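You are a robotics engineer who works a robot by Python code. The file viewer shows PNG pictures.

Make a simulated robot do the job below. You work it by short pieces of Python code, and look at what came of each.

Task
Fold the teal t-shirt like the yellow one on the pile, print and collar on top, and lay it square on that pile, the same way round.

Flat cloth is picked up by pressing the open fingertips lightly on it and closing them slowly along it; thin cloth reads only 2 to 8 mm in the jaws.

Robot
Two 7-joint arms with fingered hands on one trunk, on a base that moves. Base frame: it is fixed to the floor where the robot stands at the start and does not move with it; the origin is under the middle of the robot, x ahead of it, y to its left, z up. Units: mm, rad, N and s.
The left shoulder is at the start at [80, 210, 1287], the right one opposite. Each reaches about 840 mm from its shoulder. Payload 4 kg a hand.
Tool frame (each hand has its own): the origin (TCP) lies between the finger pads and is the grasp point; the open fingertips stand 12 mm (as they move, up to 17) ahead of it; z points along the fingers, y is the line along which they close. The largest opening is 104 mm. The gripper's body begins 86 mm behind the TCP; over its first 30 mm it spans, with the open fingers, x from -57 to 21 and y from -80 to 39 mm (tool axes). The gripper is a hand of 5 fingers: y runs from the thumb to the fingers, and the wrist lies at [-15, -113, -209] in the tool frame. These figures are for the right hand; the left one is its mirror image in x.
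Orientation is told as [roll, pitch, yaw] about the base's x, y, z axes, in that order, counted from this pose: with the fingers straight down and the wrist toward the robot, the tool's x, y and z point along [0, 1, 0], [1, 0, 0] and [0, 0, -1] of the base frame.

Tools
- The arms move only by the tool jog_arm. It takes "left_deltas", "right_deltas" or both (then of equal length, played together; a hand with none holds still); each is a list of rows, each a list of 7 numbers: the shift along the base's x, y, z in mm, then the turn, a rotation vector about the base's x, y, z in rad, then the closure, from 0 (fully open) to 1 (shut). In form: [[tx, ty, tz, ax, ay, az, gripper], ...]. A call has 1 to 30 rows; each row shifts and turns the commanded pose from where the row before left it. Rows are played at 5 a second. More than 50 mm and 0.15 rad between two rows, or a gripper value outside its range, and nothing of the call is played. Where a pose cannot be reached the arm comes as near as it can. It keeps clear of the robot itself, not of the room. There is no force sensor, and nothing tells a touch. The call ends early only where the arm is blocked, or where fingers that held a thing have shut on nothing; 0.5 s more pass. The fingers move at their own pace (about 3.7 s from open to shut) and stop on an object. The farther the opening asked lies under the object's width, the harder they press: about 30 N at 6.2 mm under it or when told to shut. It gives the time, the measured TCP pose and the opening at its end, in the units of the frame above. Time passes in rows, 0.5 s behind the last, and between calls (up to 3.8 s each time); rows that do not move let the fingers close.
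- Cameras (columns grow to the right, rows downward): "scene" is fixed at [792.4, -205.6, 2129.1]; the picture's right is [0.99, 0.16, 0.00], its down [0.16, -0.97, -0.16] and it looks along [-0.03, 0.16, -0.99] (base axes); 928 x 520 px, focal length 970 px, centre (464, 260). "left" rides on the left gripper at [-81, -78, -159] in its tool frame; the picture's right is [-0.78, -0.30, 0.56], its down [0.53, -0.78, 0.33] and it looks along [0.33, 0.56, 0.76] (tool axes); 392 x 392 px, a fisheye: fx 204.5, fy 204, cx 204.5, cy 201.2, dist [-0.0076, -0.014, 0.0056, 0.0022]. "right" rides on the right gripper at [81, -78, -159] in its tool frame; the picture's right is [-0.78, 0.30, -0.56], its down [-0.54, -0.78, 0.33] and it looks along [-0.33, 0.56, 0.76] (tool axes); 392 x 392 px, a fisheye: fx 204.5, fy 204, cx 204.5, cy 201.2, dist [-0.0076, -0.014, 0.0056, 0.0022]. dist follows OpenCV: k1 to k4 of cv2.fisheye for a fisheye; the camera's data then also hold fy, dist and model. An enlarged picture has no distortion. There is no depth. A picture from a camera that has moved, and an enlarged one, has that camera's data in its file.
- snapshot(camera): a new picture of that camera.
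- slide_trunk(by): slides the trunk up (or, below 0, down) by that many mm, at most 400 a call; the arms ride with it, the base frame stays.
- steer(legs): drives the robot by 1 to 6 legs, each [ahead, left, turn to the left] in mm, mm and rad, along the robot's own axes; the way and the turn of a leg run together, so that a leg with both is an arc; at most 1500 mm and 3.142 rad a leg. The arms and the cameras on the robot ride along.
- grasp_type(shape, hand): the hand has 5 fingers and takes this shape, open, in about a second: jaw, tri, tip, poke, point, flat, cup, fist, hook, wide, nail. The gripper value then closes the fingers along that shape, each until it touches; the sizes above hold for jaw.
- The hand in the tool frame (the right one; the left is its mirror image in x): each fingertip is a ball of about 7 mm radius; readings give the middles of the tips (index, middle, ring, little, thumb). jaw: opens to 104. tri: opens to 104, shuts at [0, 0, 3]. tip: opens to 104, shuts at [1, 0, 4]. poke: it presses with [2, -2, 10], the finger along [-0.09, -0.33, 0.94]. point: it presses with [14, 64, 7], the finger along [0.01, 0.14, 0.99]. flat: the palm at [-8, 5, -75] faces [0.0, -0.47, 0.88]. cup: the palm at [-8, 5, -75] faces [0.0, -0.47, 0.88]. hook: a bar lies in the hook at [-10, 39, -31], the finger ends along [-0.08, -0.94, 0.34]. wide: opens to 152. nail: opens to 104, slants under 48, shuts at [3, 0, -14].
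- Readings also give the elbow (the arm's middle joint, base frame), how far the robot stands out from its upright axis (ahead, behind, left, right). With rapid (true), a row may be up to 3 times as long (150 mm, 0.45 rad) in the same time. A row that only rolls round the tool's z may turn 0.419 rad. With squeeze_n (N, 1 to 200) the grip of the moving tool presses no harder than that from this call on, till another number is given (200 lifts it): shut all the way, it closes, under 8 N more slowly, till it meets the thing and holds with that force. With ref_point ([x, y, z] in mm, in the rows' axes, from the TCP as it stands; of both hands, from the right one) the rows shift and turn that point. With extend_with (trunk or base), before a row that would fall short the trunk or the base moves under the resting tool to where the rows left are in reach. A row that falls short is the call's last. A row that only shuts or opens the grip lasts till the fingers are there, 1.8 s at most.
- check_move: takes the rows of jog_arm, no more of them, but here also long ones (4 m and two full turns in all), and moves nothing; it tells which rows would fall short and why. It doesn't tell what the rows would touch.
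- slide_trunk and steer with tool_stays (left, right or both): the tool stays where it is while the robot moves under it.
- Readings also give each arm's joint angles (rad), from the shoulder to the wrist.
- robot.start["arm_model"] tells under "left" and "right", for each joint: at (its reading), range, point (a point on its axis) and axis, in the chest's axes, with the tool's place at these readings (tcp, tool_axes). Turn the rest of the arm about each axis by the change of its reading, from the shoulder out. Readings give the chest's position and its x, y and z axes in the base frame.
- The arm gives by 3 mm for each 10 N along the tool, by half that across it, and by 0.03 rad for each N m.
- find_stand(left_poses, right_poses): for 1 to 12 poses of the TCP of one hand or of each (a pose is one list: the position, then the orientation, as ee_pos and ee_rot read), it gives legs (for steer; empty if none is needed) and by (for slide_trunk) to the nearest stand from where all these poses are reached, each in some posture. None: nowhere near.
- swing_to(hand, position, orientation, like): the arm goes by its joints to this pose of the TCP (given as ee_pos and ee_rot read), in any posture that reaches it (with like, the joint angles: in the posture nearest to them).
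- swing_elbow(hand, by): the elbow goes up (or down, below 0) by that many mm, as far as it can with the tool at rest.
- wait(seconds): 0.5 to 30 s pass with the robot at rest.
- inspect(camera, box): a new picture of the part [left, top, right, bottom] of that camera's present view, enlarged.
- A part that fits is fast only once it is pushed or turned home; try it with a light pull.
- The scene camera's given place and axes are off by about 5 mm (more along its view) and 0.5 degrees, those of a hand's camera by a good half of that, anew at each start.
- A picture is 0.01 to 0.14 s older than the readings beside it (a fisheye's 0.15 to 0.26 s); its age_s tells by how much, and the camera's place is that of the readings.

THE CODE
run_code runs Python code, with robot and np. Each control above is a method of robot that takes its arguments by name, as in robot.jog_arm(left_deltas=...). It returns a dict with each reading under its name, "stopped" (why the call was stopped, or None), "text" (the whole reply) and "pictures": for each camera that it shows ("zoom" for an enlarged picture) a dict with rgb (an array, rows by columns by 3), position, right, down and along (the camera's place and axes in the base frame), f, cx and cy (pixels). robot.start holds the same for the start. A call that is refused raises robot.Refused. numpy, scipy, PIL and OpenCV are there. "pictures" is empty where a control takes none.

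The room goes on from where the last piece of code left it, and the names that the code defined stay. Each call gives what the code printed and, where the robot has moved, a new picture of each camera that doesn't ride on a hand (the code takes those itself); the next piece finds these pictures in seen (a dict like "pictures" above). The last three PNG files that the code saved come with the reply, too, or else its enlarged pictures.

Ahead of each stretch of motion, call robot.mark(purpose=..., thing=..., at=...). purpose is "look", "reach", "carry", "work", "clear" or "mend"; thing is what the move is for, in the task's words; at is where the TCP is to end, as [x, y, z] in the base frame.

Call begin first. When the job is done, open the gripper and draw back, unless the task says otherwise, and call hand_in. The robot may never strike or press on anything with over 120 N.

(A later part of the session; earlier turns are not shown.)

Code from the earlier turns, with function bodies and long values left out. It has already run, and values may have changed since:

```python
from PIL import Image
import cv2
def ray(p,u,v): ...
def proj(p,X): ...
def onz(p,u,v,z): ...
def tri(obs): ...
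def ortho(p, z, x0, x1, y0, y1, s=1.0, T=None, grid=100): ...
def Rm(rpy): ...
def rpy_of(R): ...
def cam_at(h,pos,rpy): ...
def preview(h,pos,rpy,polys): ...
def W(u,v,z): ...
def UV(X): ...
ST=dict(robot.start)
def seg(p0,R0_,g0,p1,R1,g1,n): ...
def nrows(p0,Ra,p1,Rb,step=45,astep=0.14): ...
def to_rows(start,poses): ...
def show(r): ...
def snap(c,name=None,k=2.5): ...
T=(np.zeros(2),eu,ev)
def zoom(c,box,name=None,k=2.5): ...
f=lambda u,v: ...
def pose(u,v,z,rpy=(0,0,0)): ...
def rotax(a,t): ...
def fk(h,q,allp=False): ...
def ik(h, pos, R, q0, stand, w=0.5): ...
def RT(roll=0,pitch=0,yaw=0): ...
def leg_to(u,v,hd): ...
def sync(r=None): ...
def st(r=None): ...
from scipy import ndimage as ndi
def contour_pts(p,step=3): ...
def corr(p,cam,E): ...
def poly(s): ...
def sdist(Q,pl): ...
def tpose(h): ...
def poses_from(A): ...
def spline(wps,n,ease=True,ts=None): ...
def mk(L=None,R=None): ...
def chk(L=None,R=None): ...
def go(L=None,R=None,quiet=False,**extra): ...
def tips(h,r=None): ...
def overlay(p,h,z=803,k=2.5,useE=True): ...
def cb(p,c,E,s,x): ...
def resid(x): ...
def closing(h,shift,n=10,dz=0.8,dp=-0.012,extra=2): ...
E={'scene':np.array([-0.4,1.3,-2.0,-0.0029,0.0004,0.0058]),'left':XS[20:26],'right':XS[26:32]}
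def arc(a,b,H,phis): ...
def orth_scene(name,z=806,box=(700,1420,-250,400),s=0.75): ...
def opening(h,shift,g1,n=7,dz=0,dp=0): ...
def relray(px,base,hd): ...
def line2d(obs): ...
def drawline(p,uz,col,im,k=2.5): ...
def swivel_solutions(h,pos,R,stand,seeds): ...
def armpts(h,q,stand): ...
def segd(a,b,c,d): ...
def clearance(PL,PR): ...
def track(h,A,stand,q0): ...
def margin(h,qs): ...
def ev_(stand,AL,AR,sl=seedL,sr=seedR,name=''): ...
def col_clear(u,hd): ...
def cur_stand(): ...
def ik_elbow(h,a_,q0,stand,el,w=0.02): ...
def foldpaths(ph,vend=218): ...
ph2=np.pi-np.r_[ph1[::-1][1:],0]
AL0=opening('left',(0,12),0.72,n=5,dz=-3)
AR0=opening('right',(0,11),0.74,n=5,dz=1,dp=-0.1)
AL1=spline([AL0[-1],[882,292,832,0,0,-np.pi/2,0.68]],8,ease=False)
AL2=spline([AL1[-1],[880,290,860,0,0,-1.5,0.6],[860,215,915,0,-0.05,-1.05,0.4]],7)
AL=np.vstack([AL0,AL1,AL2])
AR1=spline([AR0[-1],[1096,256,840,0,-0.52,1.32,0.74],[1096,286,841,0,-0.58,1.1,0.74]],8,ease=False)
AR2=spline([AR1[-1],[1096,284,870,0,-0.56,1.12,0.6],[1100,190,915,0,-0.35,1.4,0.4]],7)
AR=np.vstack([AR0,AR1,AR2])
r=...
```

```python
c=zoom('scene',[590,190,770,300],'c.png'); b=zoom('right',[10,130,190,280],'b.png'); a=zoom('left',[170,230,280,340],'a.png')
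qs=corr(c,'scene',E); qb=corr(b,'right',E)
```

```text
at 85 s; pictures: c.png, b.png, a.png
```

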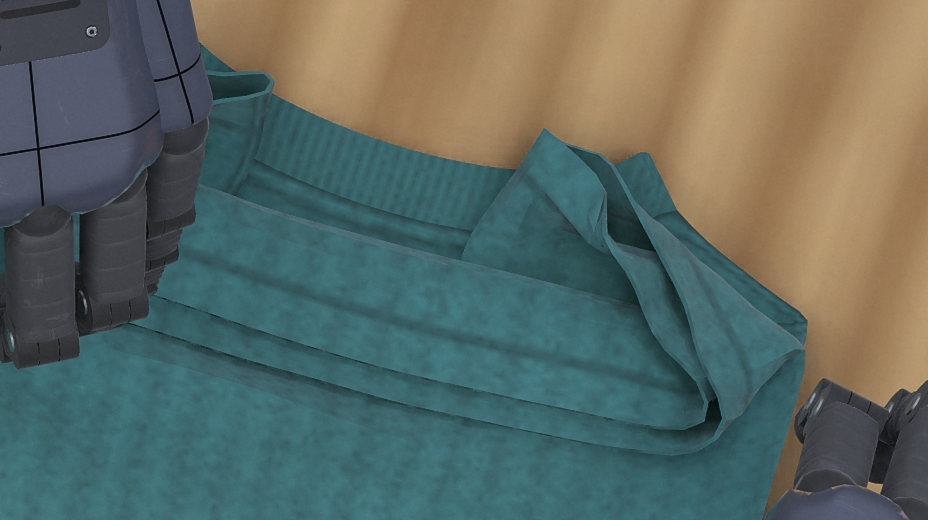

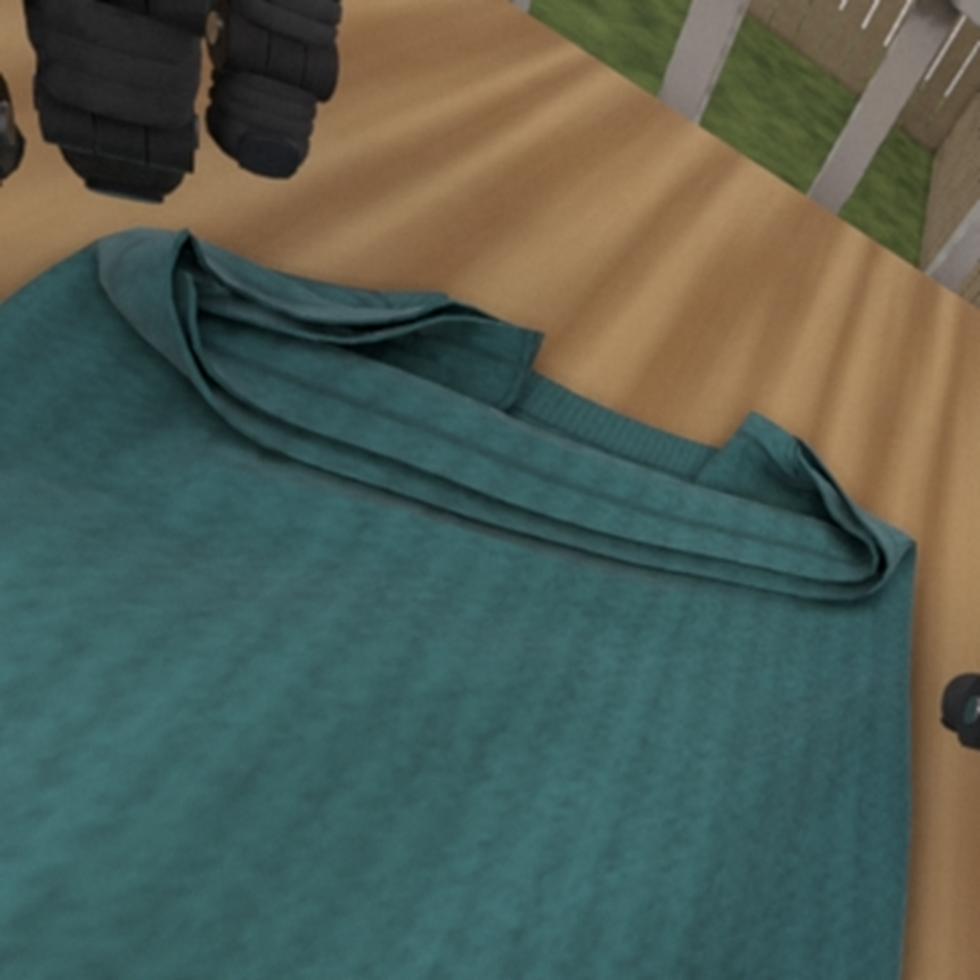

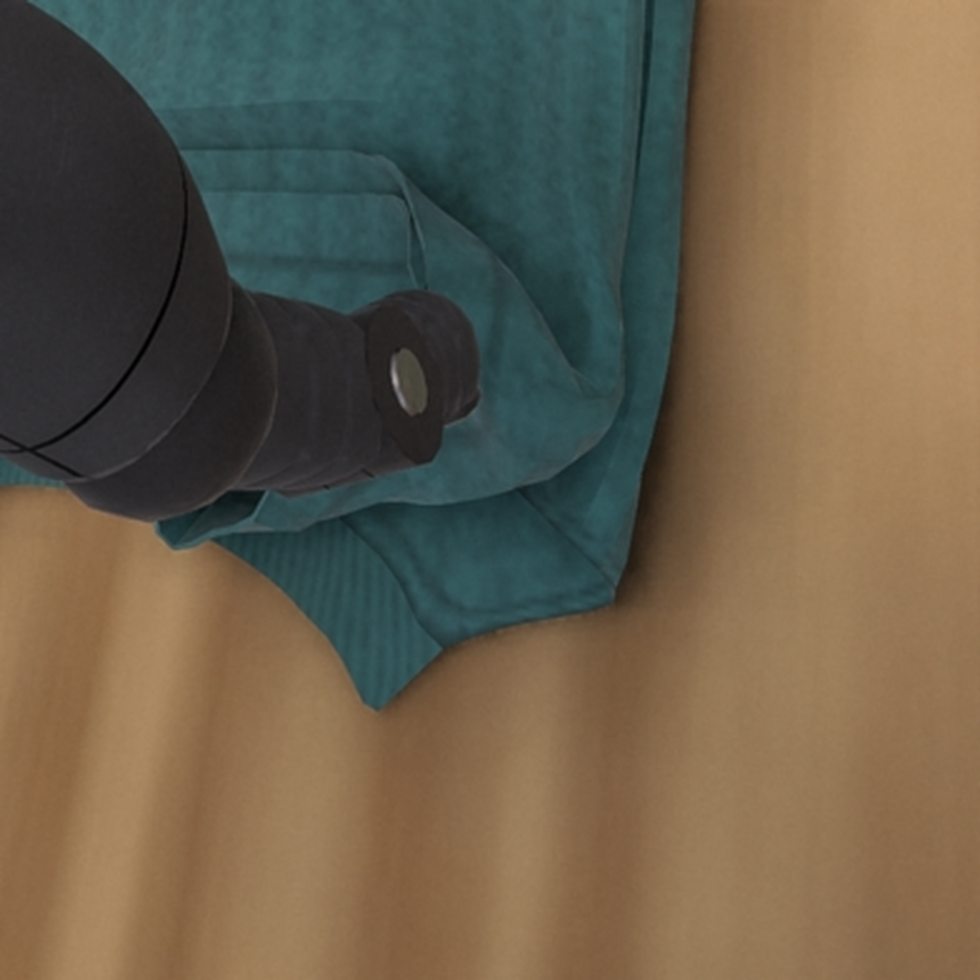

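```python
def sweep(views,box,zs,s=1.0,sig=(1.2,6)):
    best=[]
    for z in zs:
        ims=[]
        for p in views:
            g=ortho(p,z,*box,s,T,0).astype(float).mean(-1); g=ndi.gaussian_filter(g,sig[0])-ndi.gaussian_filter(g,sig[1]); ims.append(g.astype(np.float32))
        m=8; res=cv2.matchTemplate(ims[0],ims[1][m:-m,m:-m],cv2.TM_CCOEFF_NORMED); i=np.unravel_index(res.argmax(),res.shape)
        best.append((z,round(float(res.max()),2),(m-i[0])*s,(m-i[1])*s))
    return best
c2=corr(zoom('scene',[600,250,740,340]),'scene',E); b2=corr(zoom('right',[30,190,150,310]),'right',E)
for o in sweep([c2,b2],(950,1030,140,205),range(808,834,3)): print(o)
for n,(ps,pr) in dict(flapcorner=((544,129),(750,412)),nearflap=((272,76),(543,333)),shoulder=((806,322),(913,543)),x=((463,259),(695,482))).items():
    X,rs=tri([(qs,*ps),(qb,*f(*pr))]); print(n,UV(X).round(),X[2].round(),np.round(rs,1))
```

```text
(808, 0.76, np.float64(4.0), np.float64(-7.0))
(811, 0.78, np.float64(4.0), np.float64(-7.0))
(814, 0.81, np.float64(3.0), np.float64(-6.0))
(817, 0.84, np.float64(3.0), np.float64(-5.0))
(820, 0.84, np.float64(2.0), np.float64(-4.0))
(823, 0.85, np.float64(2.0), np.float64(-3.0))
(826, 0.83, np.float64(1.0), np.float64(-2.0))
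(829, 0.81, np.float64(1.0), np.float64(-1.0))
(832, 0.74, np.float64(0.0), np.float64(1.0))
flapcorner [1026.  304.] 824.0 [1.6 1.6]
nearflap [947. 291.] 827.0 [0.7 0.7]
shoulder [1117.  278.] 815.0 [0.5 0.5]
x [1017.  261.] 816.0 [1.1 1.1]
at 85 s; pictures: 173_zoom.png, 174_zoom.png
```

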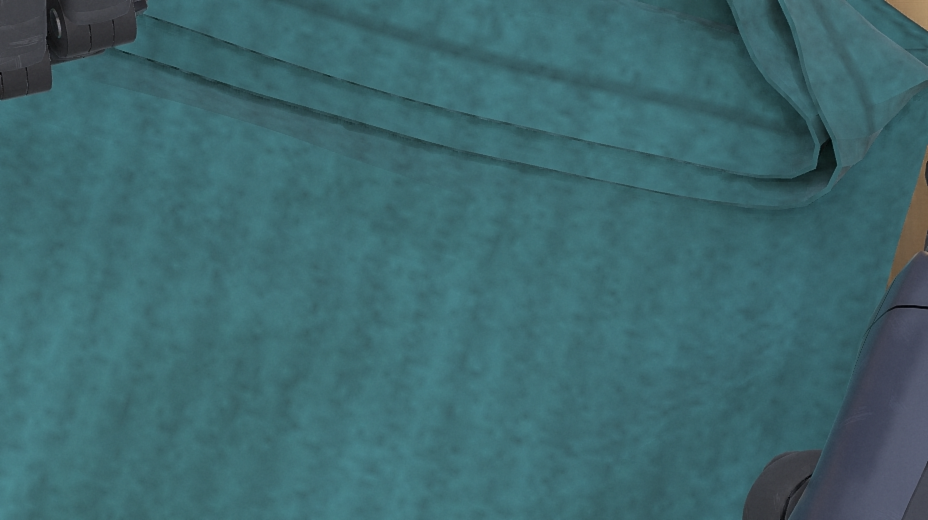

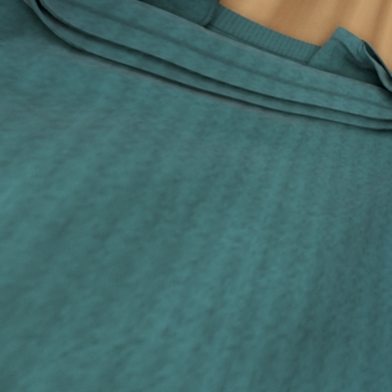

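```python
aL=tpose('left'); aR=tpose('right'); g=0.4
AL1=spline([aL,[930,170,905,0,0.05,0.3,g],[985,160,868,0,0.17,1.25,g],[987,165,835,0,0.18,1.35,g]],24,ts=[0,0.48,0.85,1])
AR1=spline([aR,[1115,40,915,0,-0.2,1.55,g],[1112,-25,890,0.05,-0.12,1.68,g]],24,ts=[0,0.4,1])
AL2=spline([AL1[-1],[987,205,833.5,0,0.18,1.35,g],[987,296,832.5,0,0.16,1.35,g]],11,ease=False)
AL3=spline([AL2[-1],[985,305,865,0,0.1,1.35,g],[930,200,905,0,0,1.38,g],[880,20,900,-0.05,-0.1,1.44,g]],13)
robot.mark(purpose="mend",thing="the teal t-shirt: rake the turned-up hem flat",at=W(987,296,833).tolist())
r=chk(np.vstack([AL1,AL2[1::2]]),np.vstack([AR1,[AR1[-1]]*5]))
ql,qr=ev_(cur_stand(),np.vstack([AL1,AL2,AL3])[::4],np.vstack([AR1,[AR1[-1]]*24])[::4],ST['left_joint angles'],ST['right_joint angles'])
```

```text
left_deltas 29 max step 24.5 0.163
right_deltas 29 max step 18.0 0.024
every row is in reach
left fingertips at the last pose, as now bent (base frame): [[1042.0, 128.0, 823.0], [1027.0, 135.0, 823.0], [1012.0, 143.0, 826.0], [1000.0, 153.0, 838.0], [1007.0, 61.0, 836.0]]
right fingertips at the last pose, as now bent (base frame): [[1085.0, -194.0, 891.0], [1102.0, -195.0, 890.0], [1119.0, -195.0, 893.0], [1135.0, -196.0, 904.0], [1085.0, -270.0, 882.0]]
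 (np.float64(531.3824562350856), np.float64(-197.83302354654373), np.float64(0.6044955592153876), 1215.1) errL [0. 0. 0. 0. 0. 0. 0. 0. 0. 0. 0. 0.] errR [0. 0. 0. 0. 0. 0. 0. 0. 0. 0. 0. 0.] clear [157. 159. 160. 144.  94.  98. 112. 156. 197. 226. 158. 100.]
   mL [1.26 1.25 1.77 0.77 1.57 0.04 1.7 ] mR [1.45 1.31 2.13 0.9  1.91 0.43 1.9 ] elbow z 945.0 982.0
at 85 s; pictures: scene
```

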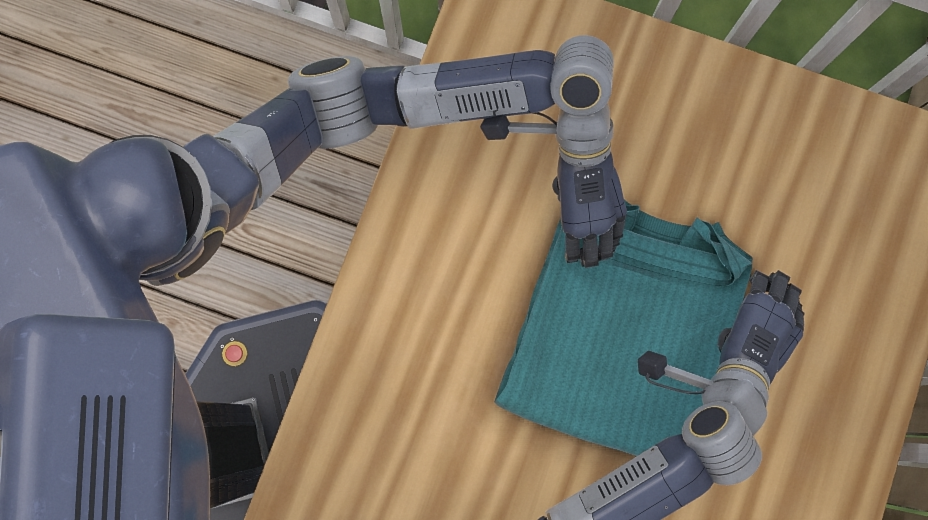

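```python
AL1=spline([aL,[930,170,905,0,0.05,0.3,g],[985,160,868,0,0.17,1.25,g],[987,165,835,0,0.18,1.35,g]],27,ts=[0,0.48,0.85,1])
AR1=spline([aR,[1115,40,915,0,-0.2,1.55,g],[1112,-25,890,0.05,-0.12,1.68,g]],27,ts=[0,0.4,1])
r=go(AL1,AR1); a=zoom('left',[130,120,330,320],'a.png'); S=orth_scene('c.png',z=815,box=(750,1220,-150,400),s=0.55)
```

```text
stopped None clock 91.1
left uvz [986.4 166.4] 835.7 rpy [0.   0.18 1.35] gap 61.7 elbow [659. 135.] 1010.0 q [-0.105, 0.866, -0.733, 0.995, 0.073, -1.623, 1.41]
    tips [[-5.7, 37.8, 4.0], [10.8, 38.3, 4.4], [28.1, 38.6, 0.8], [42.6, 41.4, -12.6], [0.0, -39.3, 2.0]]
right uvz [1112.5  -24.5] 889.4 rpy [ 0.051 -0.115  1.675] gap 60.8 elbow [ 910. -313.] 989.0 q [0.492, 0.773, -0.469, 1.133, 1.028, -1.504, -1.04]
    tips [[6.2, 37.6, 3.6], [-10.8, 37.7, 4.2], [-27.9, 38.4, 0.2], [-43.5, 40.9, -11.3], [0.5, -38.8, 3.1]]
base uv [ 531.4 -197.8] hd 0.604 chest z 1215.9 out [650.0, 270.0, 280.0, 370.0]
left meas-cmd [-0.6  1.4] 0.7
right meas-cmd [0.5 0.5] -0.6
at 91 s; pictures: scene, a.png, c.png
```

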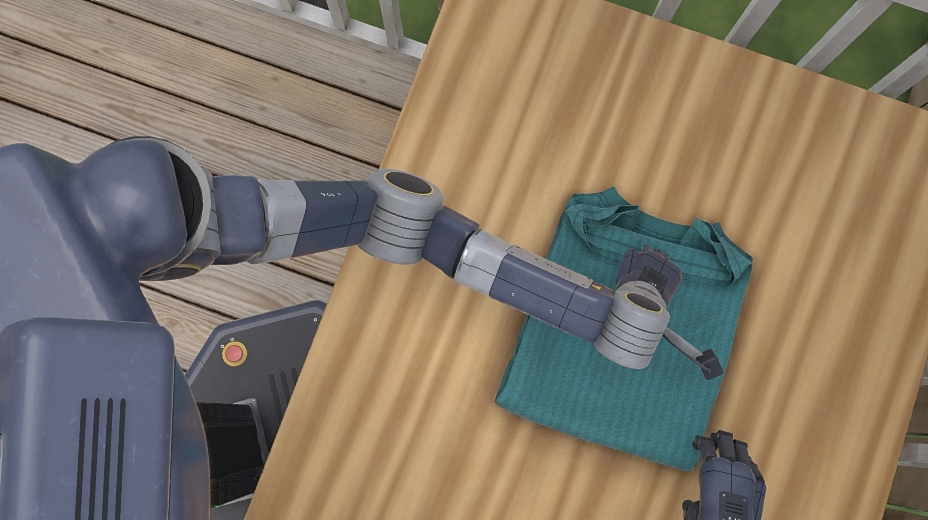

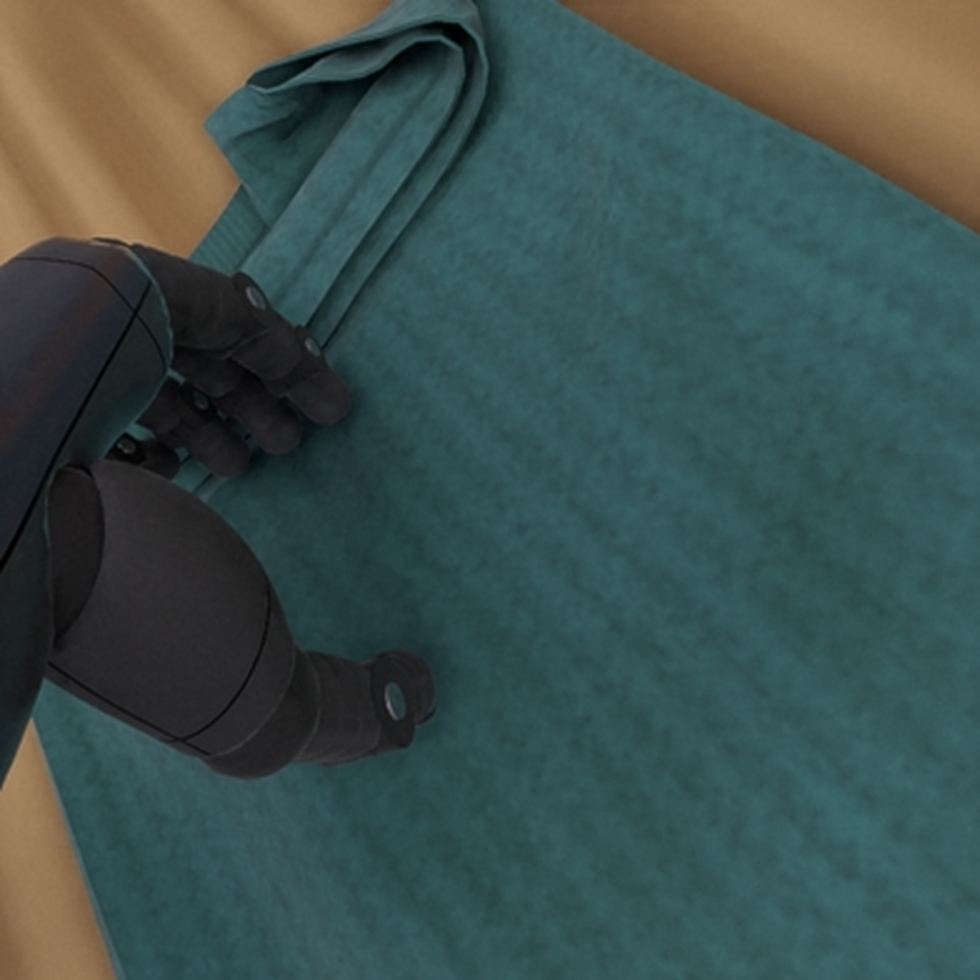

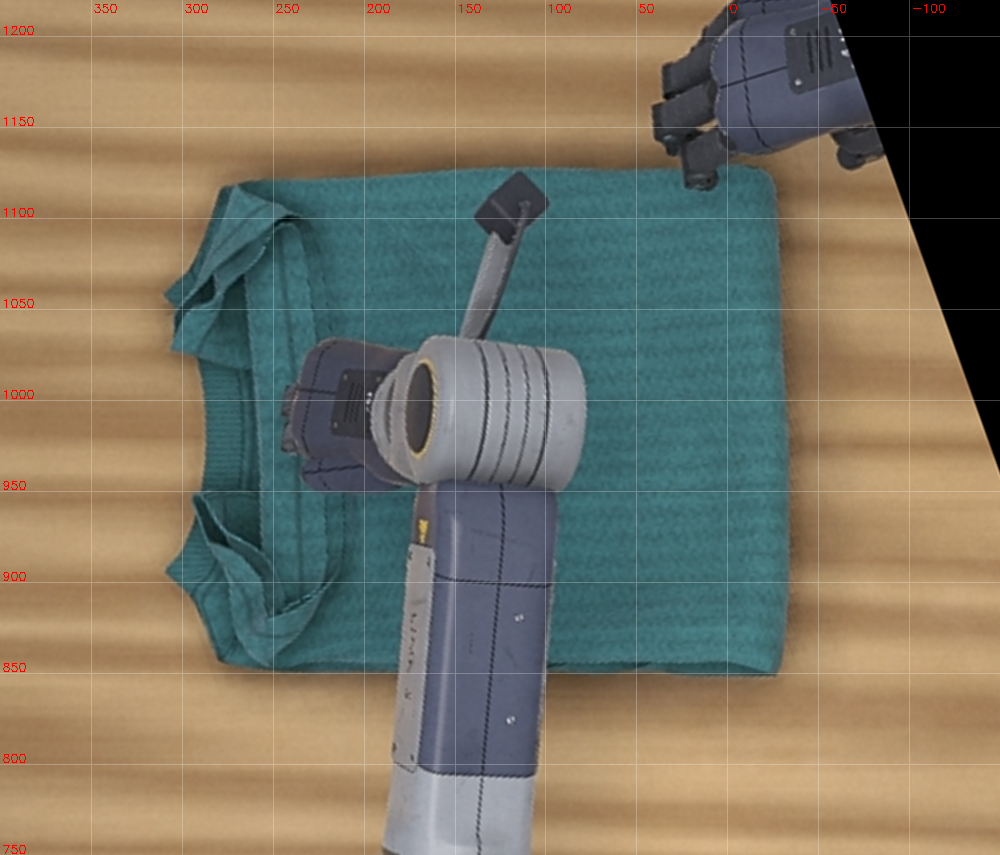

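```python
AL2=spline([tpose('left'),[987,195,832.5,0,0.18,1.35,g],[987,294,831.5,0,0.16,1.35,g]],11,ease=False)
AL3=spline([AL2[-1],[985,303,865,0,0.1,1.35,g],[930,200,905,0,0,1.38,g],[872,-5,890,-0.05,-0.11,1.45,g]],14)
AL=np.vstack([AL2,AL3])
r=chk(AL,None)
if 'every row is in reach' in r['text']:
    r=go(AL,None); snap('left','a.png'); snap('right','b.png'); S=orth_scene('c.png',z=815,box=(750,1220,-150,400),s=0.55)
```

```text
left_deltas 25 max step 39.7 0.03
every row is in reach
left fingertips at the last pose, as now bent (base frame): [[872.0, -132.0, 891.0], [856.0, -127.0, 890.0], [840.0, -121.0, 893.0], [825.0, -115.0, 905.0], [843.0, -203.0, 883.0]]
stopped None clock 96.6
left uvz [870.7  -3.5] 890.9 rpy [-0.051 -0.108  1.452] gap 61.7 elbow [582. -40.] 941.0 q [-1.086, 0.487, 0.096, 1.527, -0.89, -2.016, 1.463]
    tips [[-5.7, 37.8, 4.0], [10.8, 38.3, 4.4], [28.1, 38.6, 0.8], [42.6, 41.4, -12.6], [0.0, -39.3, 2.0]]
right uvz [1112.   -24.5] 889.6 rpy [ 0.051 -0.115  1.675] gap 60.8 elbow [ 910. -313.] 989.0 q [0.49, 0.775, -0.469, 1.131, 1.028, -1.504, -1.037]
    tips [[6.2, 37.6, 3.6], [-10.8, 37.7, 4.2], [-27.9, 38.4, 0.2], [-43.5, 40.9, -11.3], [0.5, -38.8, 3.1]]
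base uv [ 531.4 -197.8] hd 0.604 chest z 1215.1 out [650.0, 270.0, 300.0, 370.0]
left meas-cmd [-1.3  1.5] 0.9
right meas-cmd [-0.   0.5] -0.4
at 97 s; pictures: scene, a.png, b.png, c.png
```

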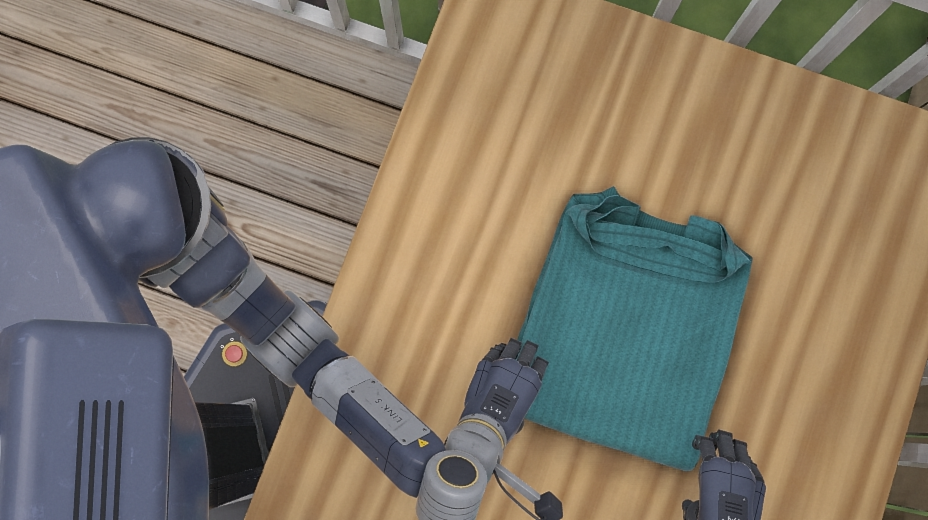

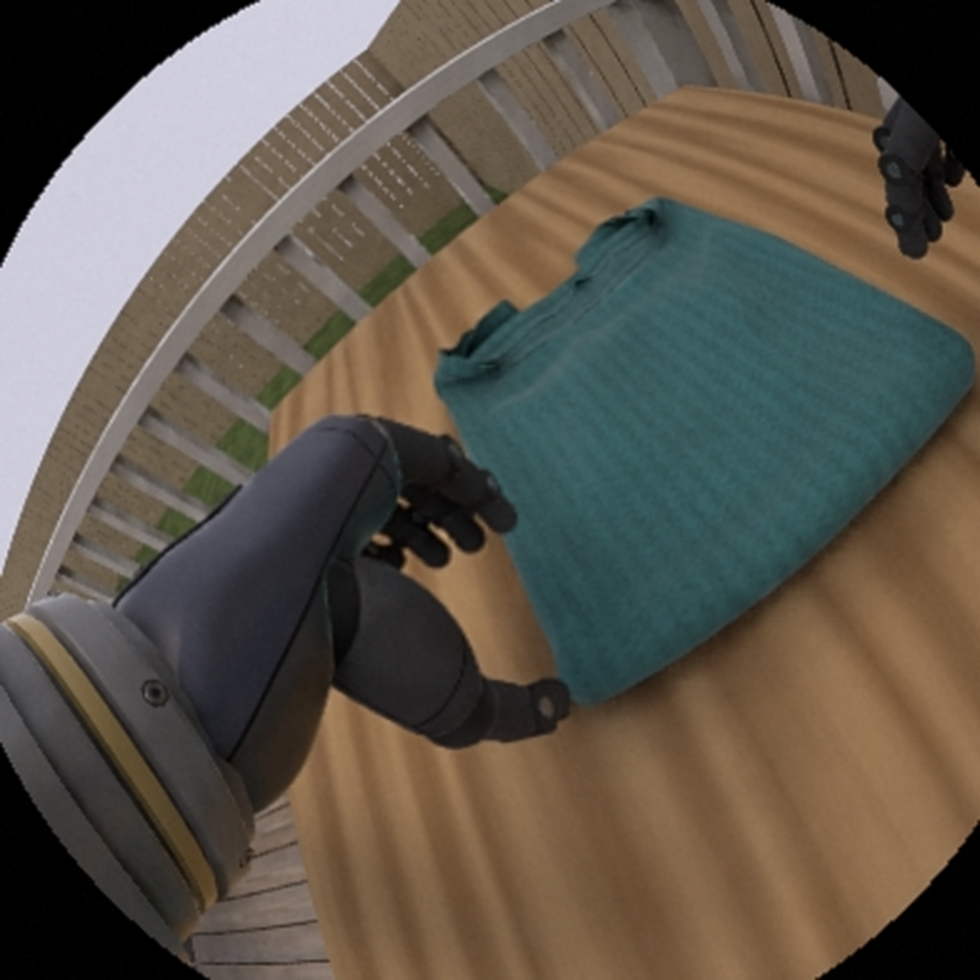

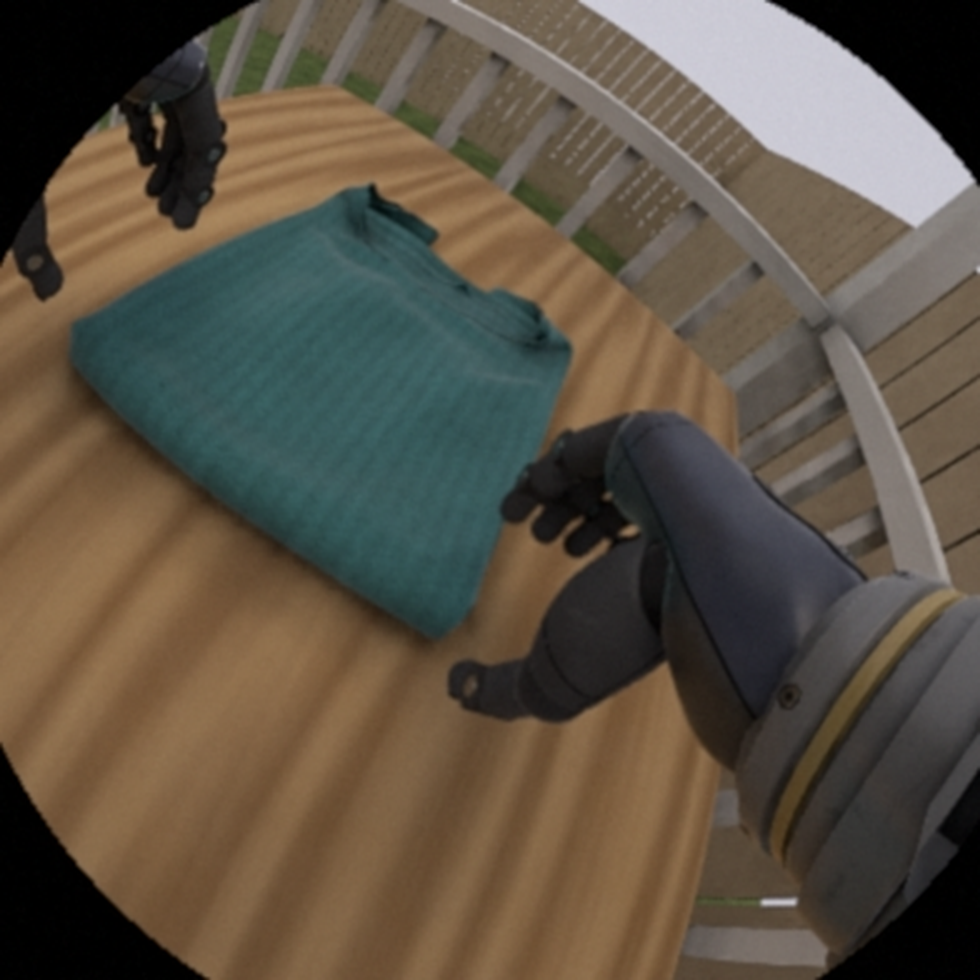

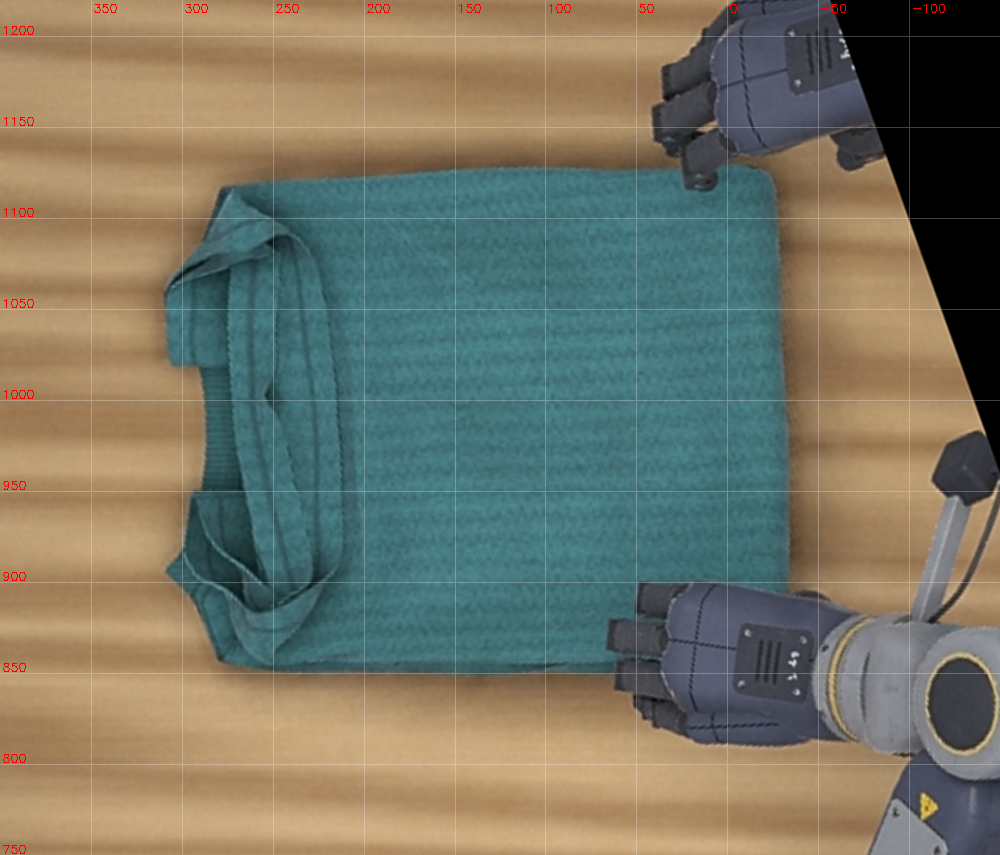

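```python
def digit_pose(u,vt,vf,zt,zf,yaw=np.pi/2,roll=0.0):
    s=vf-vt; p=np.arcsin((zf-zt+1.2)/s); s3=s/np.cos(p)
    return np.array([u,(vt+vf)/2-3.5*np.sin(p),(zt+zf)/2+7+3.5*np.cos(p),roll,-p,yaw,np.clip(1-(s3-14.7)/104,0,1)])
P0=digit_pose(990,171,207,806.3,807.0,yaw=1.5); print(P0)
aL=tpose('left'); top=P0.copy(); top[2]+=35; top[1]-=4
AL=spline([aL,[950,130,890,0,-0.08,1.48,P0[6]],top,P0],13,ts=[0,0.5,0.76,1]); AL[:,6]=P0[6]
robot.mark(purpose="mend",thing="the teal t-shirt: pin it and rake the turned-up hem flat",at=W(*P0[:3]).tolist())
r=chk(AL,None)
if 'every row is in reach' in r['text']:
    r=go(AL,None); a=zoom('left',[130,120,330,320],'a.png')
```

```text
[990.         188.81527778 817.14512199   0.          -0.05280231   1.5          0.79470919]
left_deltas 13 max step 35.0 0.016
every row is in reach
left fingertips at the last pose, as now bent (base frame): [[1023.0, 37.0, 816.0], [1006.0, 42.0, 816.0], [990.0, 47.0, 820.0], [976.0, 52.0, 832.0], [997.0, -36.0, 812.0]]
stopped None clock 99.6
left uvz [989.7 190.3] 820.1 rpy [-0.007 -0.056  1.499] gap 19.5 elbow [668.  15.] 986.0 q [-0.602, 0.766, 0.208, 0.876, -0.826, -1.459, 1.356]
    tips [[-5.5, 17.6, 3.9], [10.6, 16.9, 3.7], [28.2, 19.0, 0.8], [42.9, 19.9, -12.8], [0.7, -18.9, 3.4]]
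right uvz [1111.8  -24.9] 889.8 rpy [ 0.049 -0.115  1.675] gap 60.8 elbow [ 910. -313.] 988.0 q [0.492, 0.773, -0.469, 1.133, 1.028, -1.504, -1.037]
    tips [[6.2, 37.6, 3.6], [-10.8, 37.7, 4.2], [-27.9, 38.4, 0.2], [-43.5, 40.9, -11.3], [0.5, -38.8, 3.1]]
base uv [ 531.4 -197.8] hd 0.604 chest z 1215.3 out [650.0, 270.0, 300.0, 370.0]
left meas-cmd [-0.3  1.5] 3.0
right meas-cmd [-0.2  0.1] -0.2
at 100 s; pictures: scene, a.png
```

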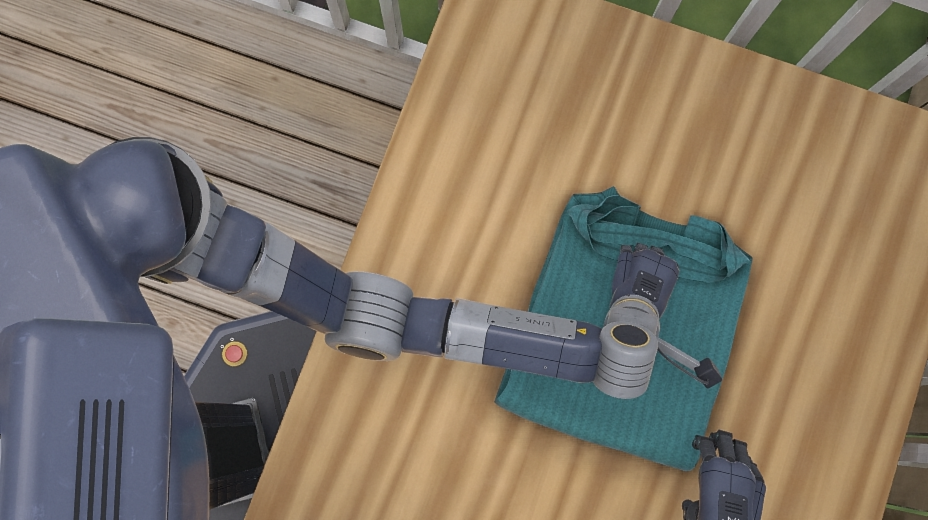

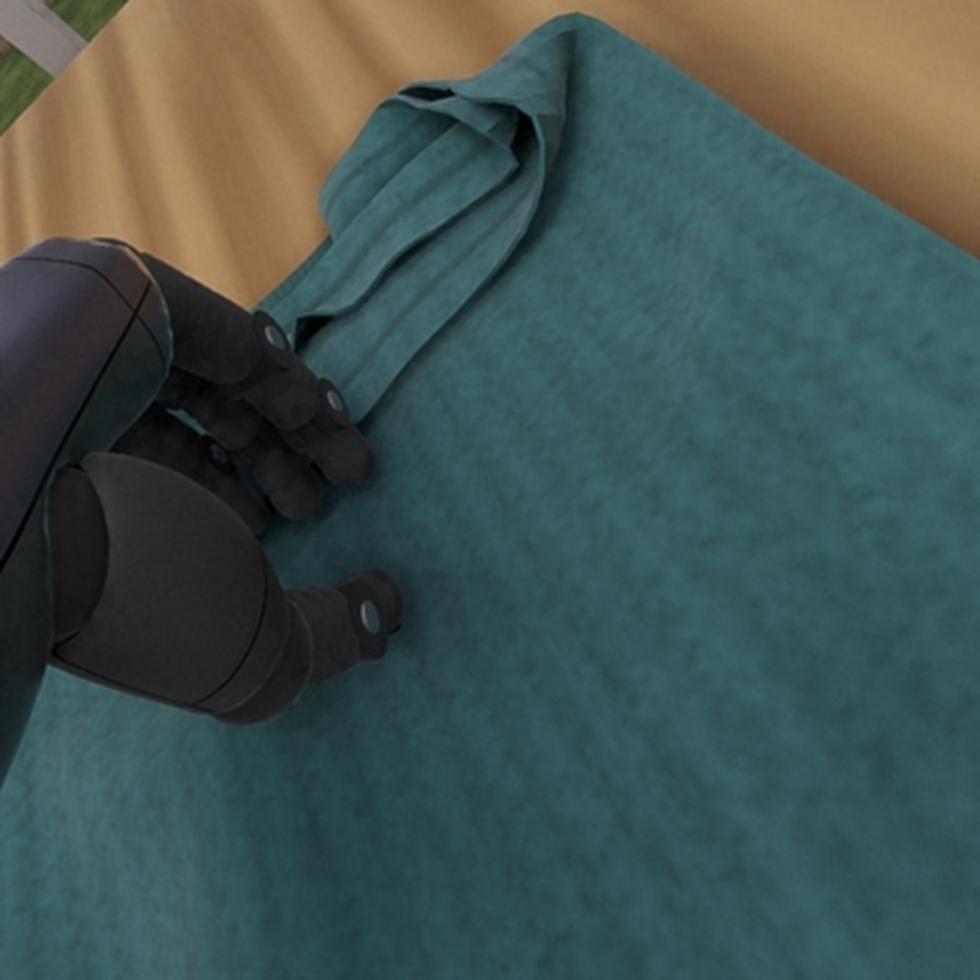

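```python
print(tpose('left').round(3))
rowsL=[digit_pose(990,171,vf,806.3,zf,yaw=1.5) for vf,zf in zip(np.linspace(212.4,289,15),np.r_[805.5,804.6,[804.2]*13])]
last=rowsL[-1]
rowsL+=[digit_pose(990,171+d,289+d,zt,zf,yaw=1.5) for d,zt,zf in ((0,815,808),(8,823,808.5),(18,828,808.5),(28,832,810))]
up=rowsL[-1].copy(); up[2]+=45; up[1]+=5; up[4]=0.05
AL=np.vstack([rowsL,spline([rowsL[-1],up],3)]); print(AL.round(2))
r=chk(AL,None)
if 'every row is in reach' in r['text']:
    r=go(AL,None); a=zoom('left',[130,120,330,320],'a.png'); b=zoom('right',[110,55,250,175],'b.png'); S=orth_scene('c.png',z=815,box=(750,1220,-150,400),s=0.55)
```

```text
[990.    188.815 817.145   0.     -0.053   1.5     0.795]
[[990.   191.67 816.4    0.    -0.01   1.5    0.74]
 [990.   194.47 815.95   0.     0.01   1.5    0.69]
 [990.   197.23 815.75   0.     0.02   1.5    0.64]
 [990.   199.96 815.75   0.     0.02   1.5    0.59]
 [990.   202.69 815.75   0.     0.01   1.5    0.53]
 [990.   205.42 815.75   0.     0.01   1.5    0.48]
 [990.   208.16 815.75   0.     0.01   1.5    0.43]
 [990.   210.89 815.75   0.     0.01   1.5    0.37]
 [990.   213.62 815.75   0.     0.01   1.5    0.32]
 [990.   216.36 815.75   0.     0.01   1.5    0.27]
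 [990.   219.09 815.75   0.     0.01   1.5    0.22]
 [990.   221.82 815.75   0.     0.01   1.5    0.16]
 [990.   224.56 815.75   0.     0.01   1.5    0.11]
 [990.   227.29 815.75   0.     0.01   1.5    0.06]
 [990.   230.03 815.75   0.     0.01   1.5    0.01]
 [990.   230.17 822.     0.     0.05   1.5    0.01]
 [990.   238.39 826.23   0.     0.11   1.5    0.  ]
 [990.   248.54 828.71   0.     0.16   1.5    0.  ]
 [990.   258.62 831.45   0.     0.18   1.5    0.  ]
 [990.   260.08 844.61   0.     0.14   1.5    0.  ]
 [990.   262.15 863.28   0.     0.09   1.5    0.  ]
 [990.   263.62 876.45   0.     0.05   1.5    0.  ]]
left_deltas 22 max step 18.8 0.064
every row is in reach
left fingertips at the last pose, as now bent (base frame): [[1031.0, 91.0, 872.0], [1015.0, 95.0, 872.0], [998.0, 100.0, 876.0], [984.0, 106.0, 888.0], [1015.0, 57.0, 875.0]]
stopped None clock 104.5
left uvz [988.8 265.4] 877.5 rpy [-0.002  0.047  1.499] gap 97.7 elbow [695.  52.] 1014.0 q [-0.431, 0.901, 0.253, 0.894, -0.737, -1.496, 1.091]
    tips [[-6.4, 57.3, 3.0], [11.3, 60.6, 3.8], [26.9, 59.5, 0.8], [43.7, 56.6, -18.7], [0.5, -58.8, 2.1]]
right uvz [1112.   -24.4] 889.6 rpy [ 0.051 -0.115  1.675] gap 60.8 elbow [ 909. -313.] 988.0 q [0.492, 0.773, -0.469, 1.136, 1.028, -1.506, -1.037]
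    tips [[6.2, 37.6, 3.6], [-10.8, 37.7, 4.2], [-27.9, 38.4, 0.2], [-43.5, 40.9, -11.3], [0.5, -38.8, 3.1]]
base uv [ 531.4 -197.8] hd 0.604 chest z 1215.2 out [700.0, 270.0, 300.0, 370.0]
left meas-cmd [-1.2  1.8] 1.1
right meas-cmd [-0.   0.6] -0.4
at 107 s; pictures: scene, a.png, b.png, c.png
```

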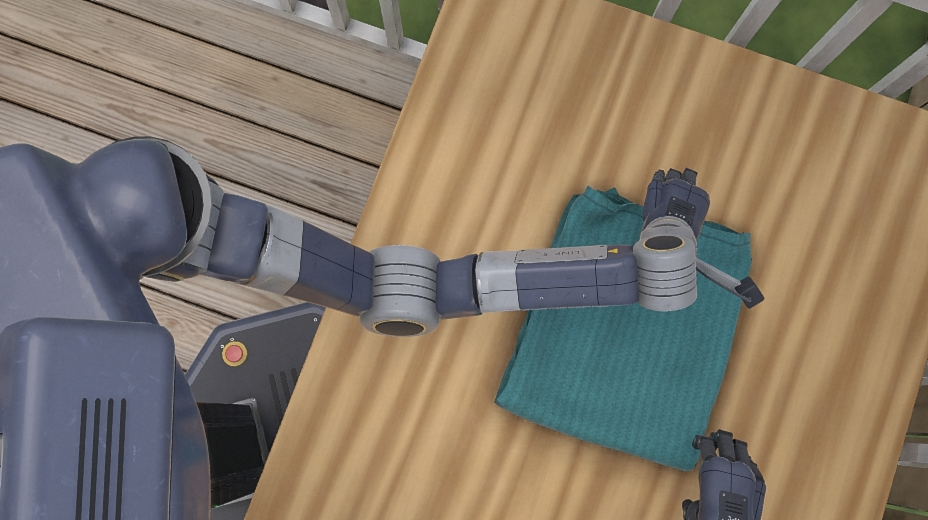

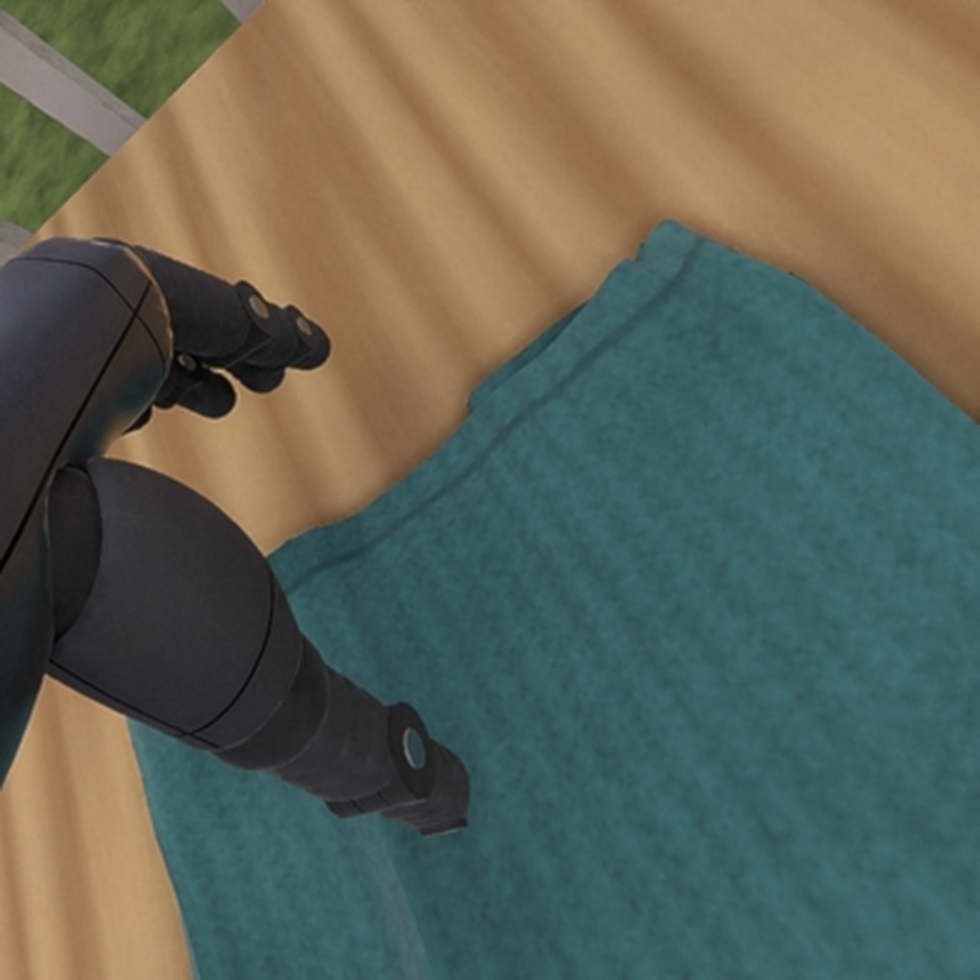

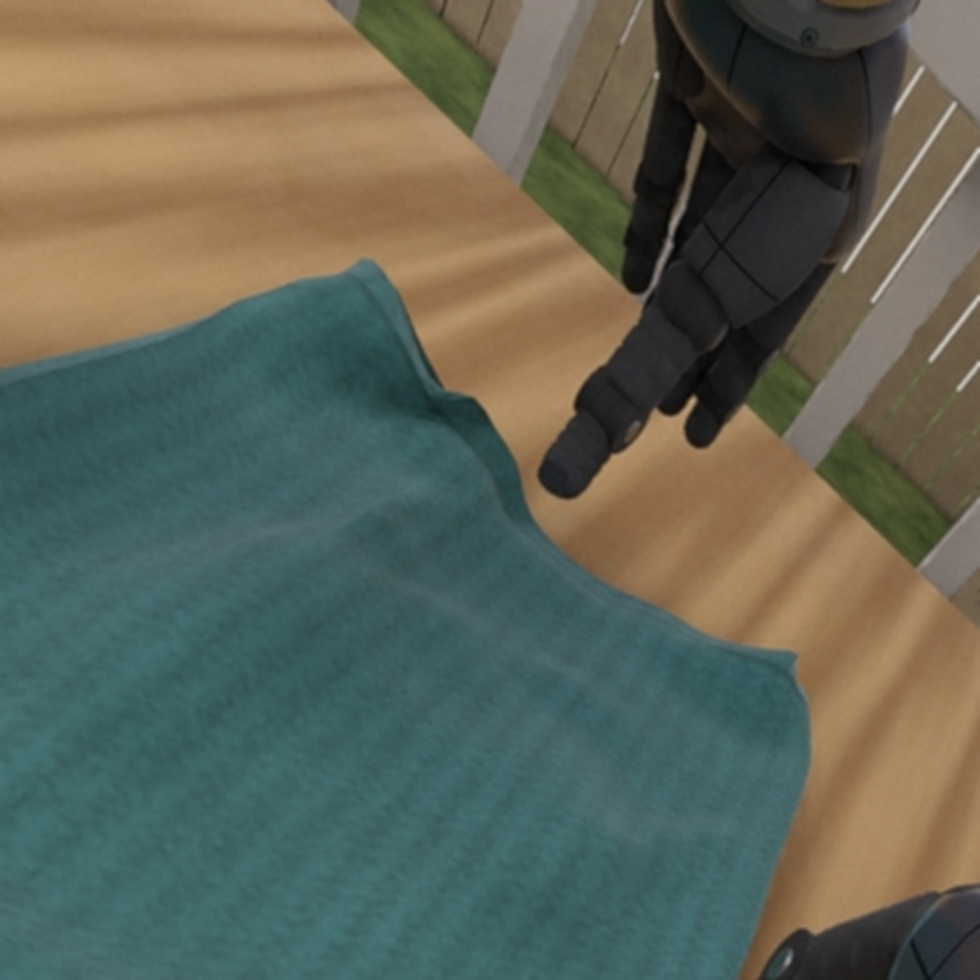

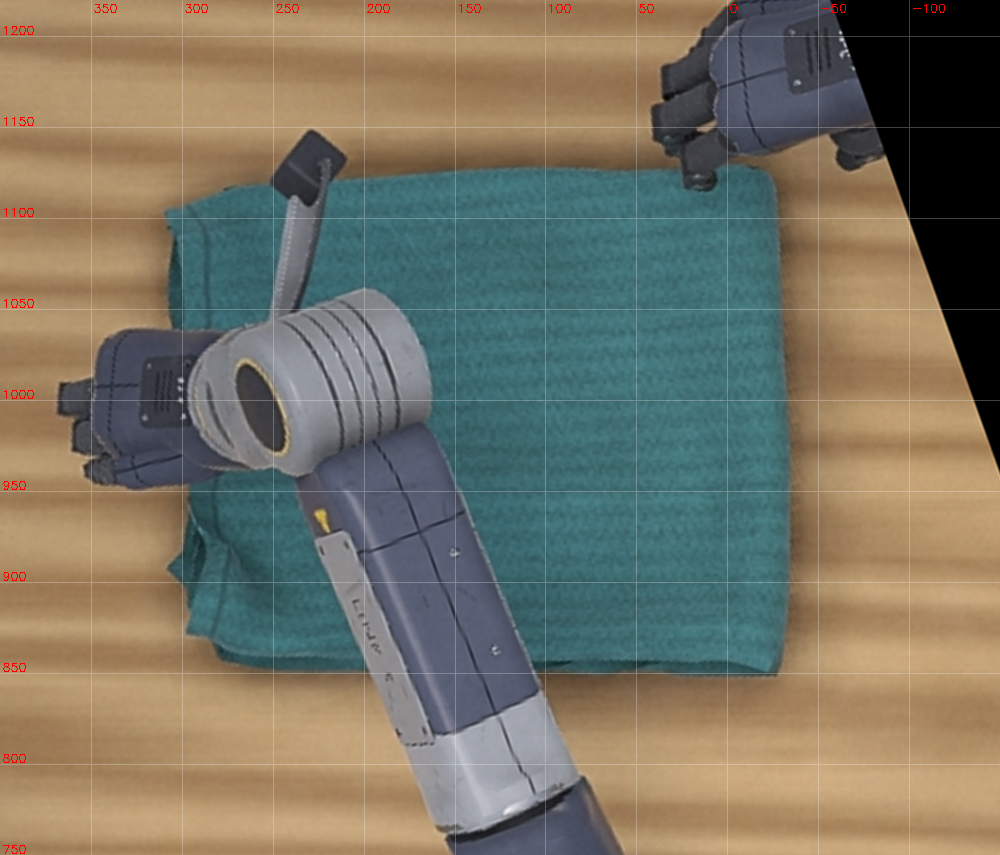

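```python
YL,YR=1.47,1.67
def pick_pose(h,vt,zt,zf,vf=15.0,uf=None):
    yaw,roll,u0=(YL,-0.05,883) if h=='left' else (YR,0.05,1098)
    if uf is not None: u0=uf
    p=digit_pose(u0,vt,vf,zt,zf,yaw,roll); p[0]=u0-(vf-p[1])/np.tan(yaw); return p
hL=pick_pose('left',-46,798,806); hR=pick_pose('right',-46,798,806); print(hL.round(2),hR.round(2))
hL[2]=hR[2]=858
AL=spline([tpose('left'),[935,130,895,-0.03,-0.08,1.48,hL[6]],hL],12); AR=spline([tpose('right'),hR],12)
AL[:,6]=AR[:,6]=hL[6]
robot.mark(purpose="reach",thing="the folded teal t-shirt, at the corners of its fold",at=W(*hL[:3]).tolist())
r=chk(AL,AR)
if 'every row is in reach' in r['text']:
    r=go(AL,AR); a=zoom('left',[150,150,320,320]); b=zoom('right',[80,150,250,320])
    Image.fromarray(overlay(a,'left',808)).save('a.png'); Image.fromarray(overlay(b,'right',808)).save('b.png'); S=orth_scene('c.png',z=815,box=(750,1220,-150,400),s=0.55)
```

```text
[879.86 -16.03 812.46  -0.05  -0.15   1.47   0.55] [1101.09  -16.03  812.46    0.05   -0.15    1.67    0.55]
left_deltas 12 max step 32.0 0.026
right_deltas 12 max step 3.7 0.003
every row is in reach
left fingertips at the last pose, as now bent (base frame): [[882.0, -126.0, 865.0], [867.0, -118.0, 863.0], [851.0, -115.0, 865.0], [833.0, -114.0, 884.0], [844.0, -234.0, 848.0]]
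right fingertips at the last pose, as now bent (base frame): [[1076.0, -183.0, 860.0], [1093.0, -184.0, 859.0], [1110.0, -185.0, 862.0], [1126.0, -186.0, 873.0], [1075.0, -259.0, 849.0]]
stopped None clock 110.7
left uvz [878.2 -14.5] 858.8 rpy [-0.051 -0.152  1.471] gap 47.4 elbow [580. -40.] 941.0 q [-1.103, 0.482, 0.072, 1.389, -0.881, -1.965, 1.604]
    tips [[-6.2, 31.4, 4.5], [10.7, 29.9, 3.4], [26.8, 31.5, 1.5], [41.6, 33.4, -11.6], [-0.1, -30.7, 3.3]]
right uvz [1101.3  -15.9] 857.3 rpy [ 0.052 -0.145  1.675] gap 47.4 elbow [ 893. -312.] 976.0 q [0.476, 0.707, -0.466, 1.108, 1.028, -1.429, -1.096]
    tips [[5.7, 29.8, 3.6], [-11.1, 30.6, 4.2], [-28.0, 30.6, -0.2], [-41.9, 32.9, -12.7], [0.1, -30.6, 2.6]]
base uv [ 531.4 -197.8] hd 0.604 chest z 1215.9 out [650.0, 270.0, 300.0, 370.0]
left meas-cmd [-1.7  1.5] 0.8
right meas-cmd [0.2 0.1] -0.7
at 111 s; pictures: scene, a.png, b.png, c.png
```

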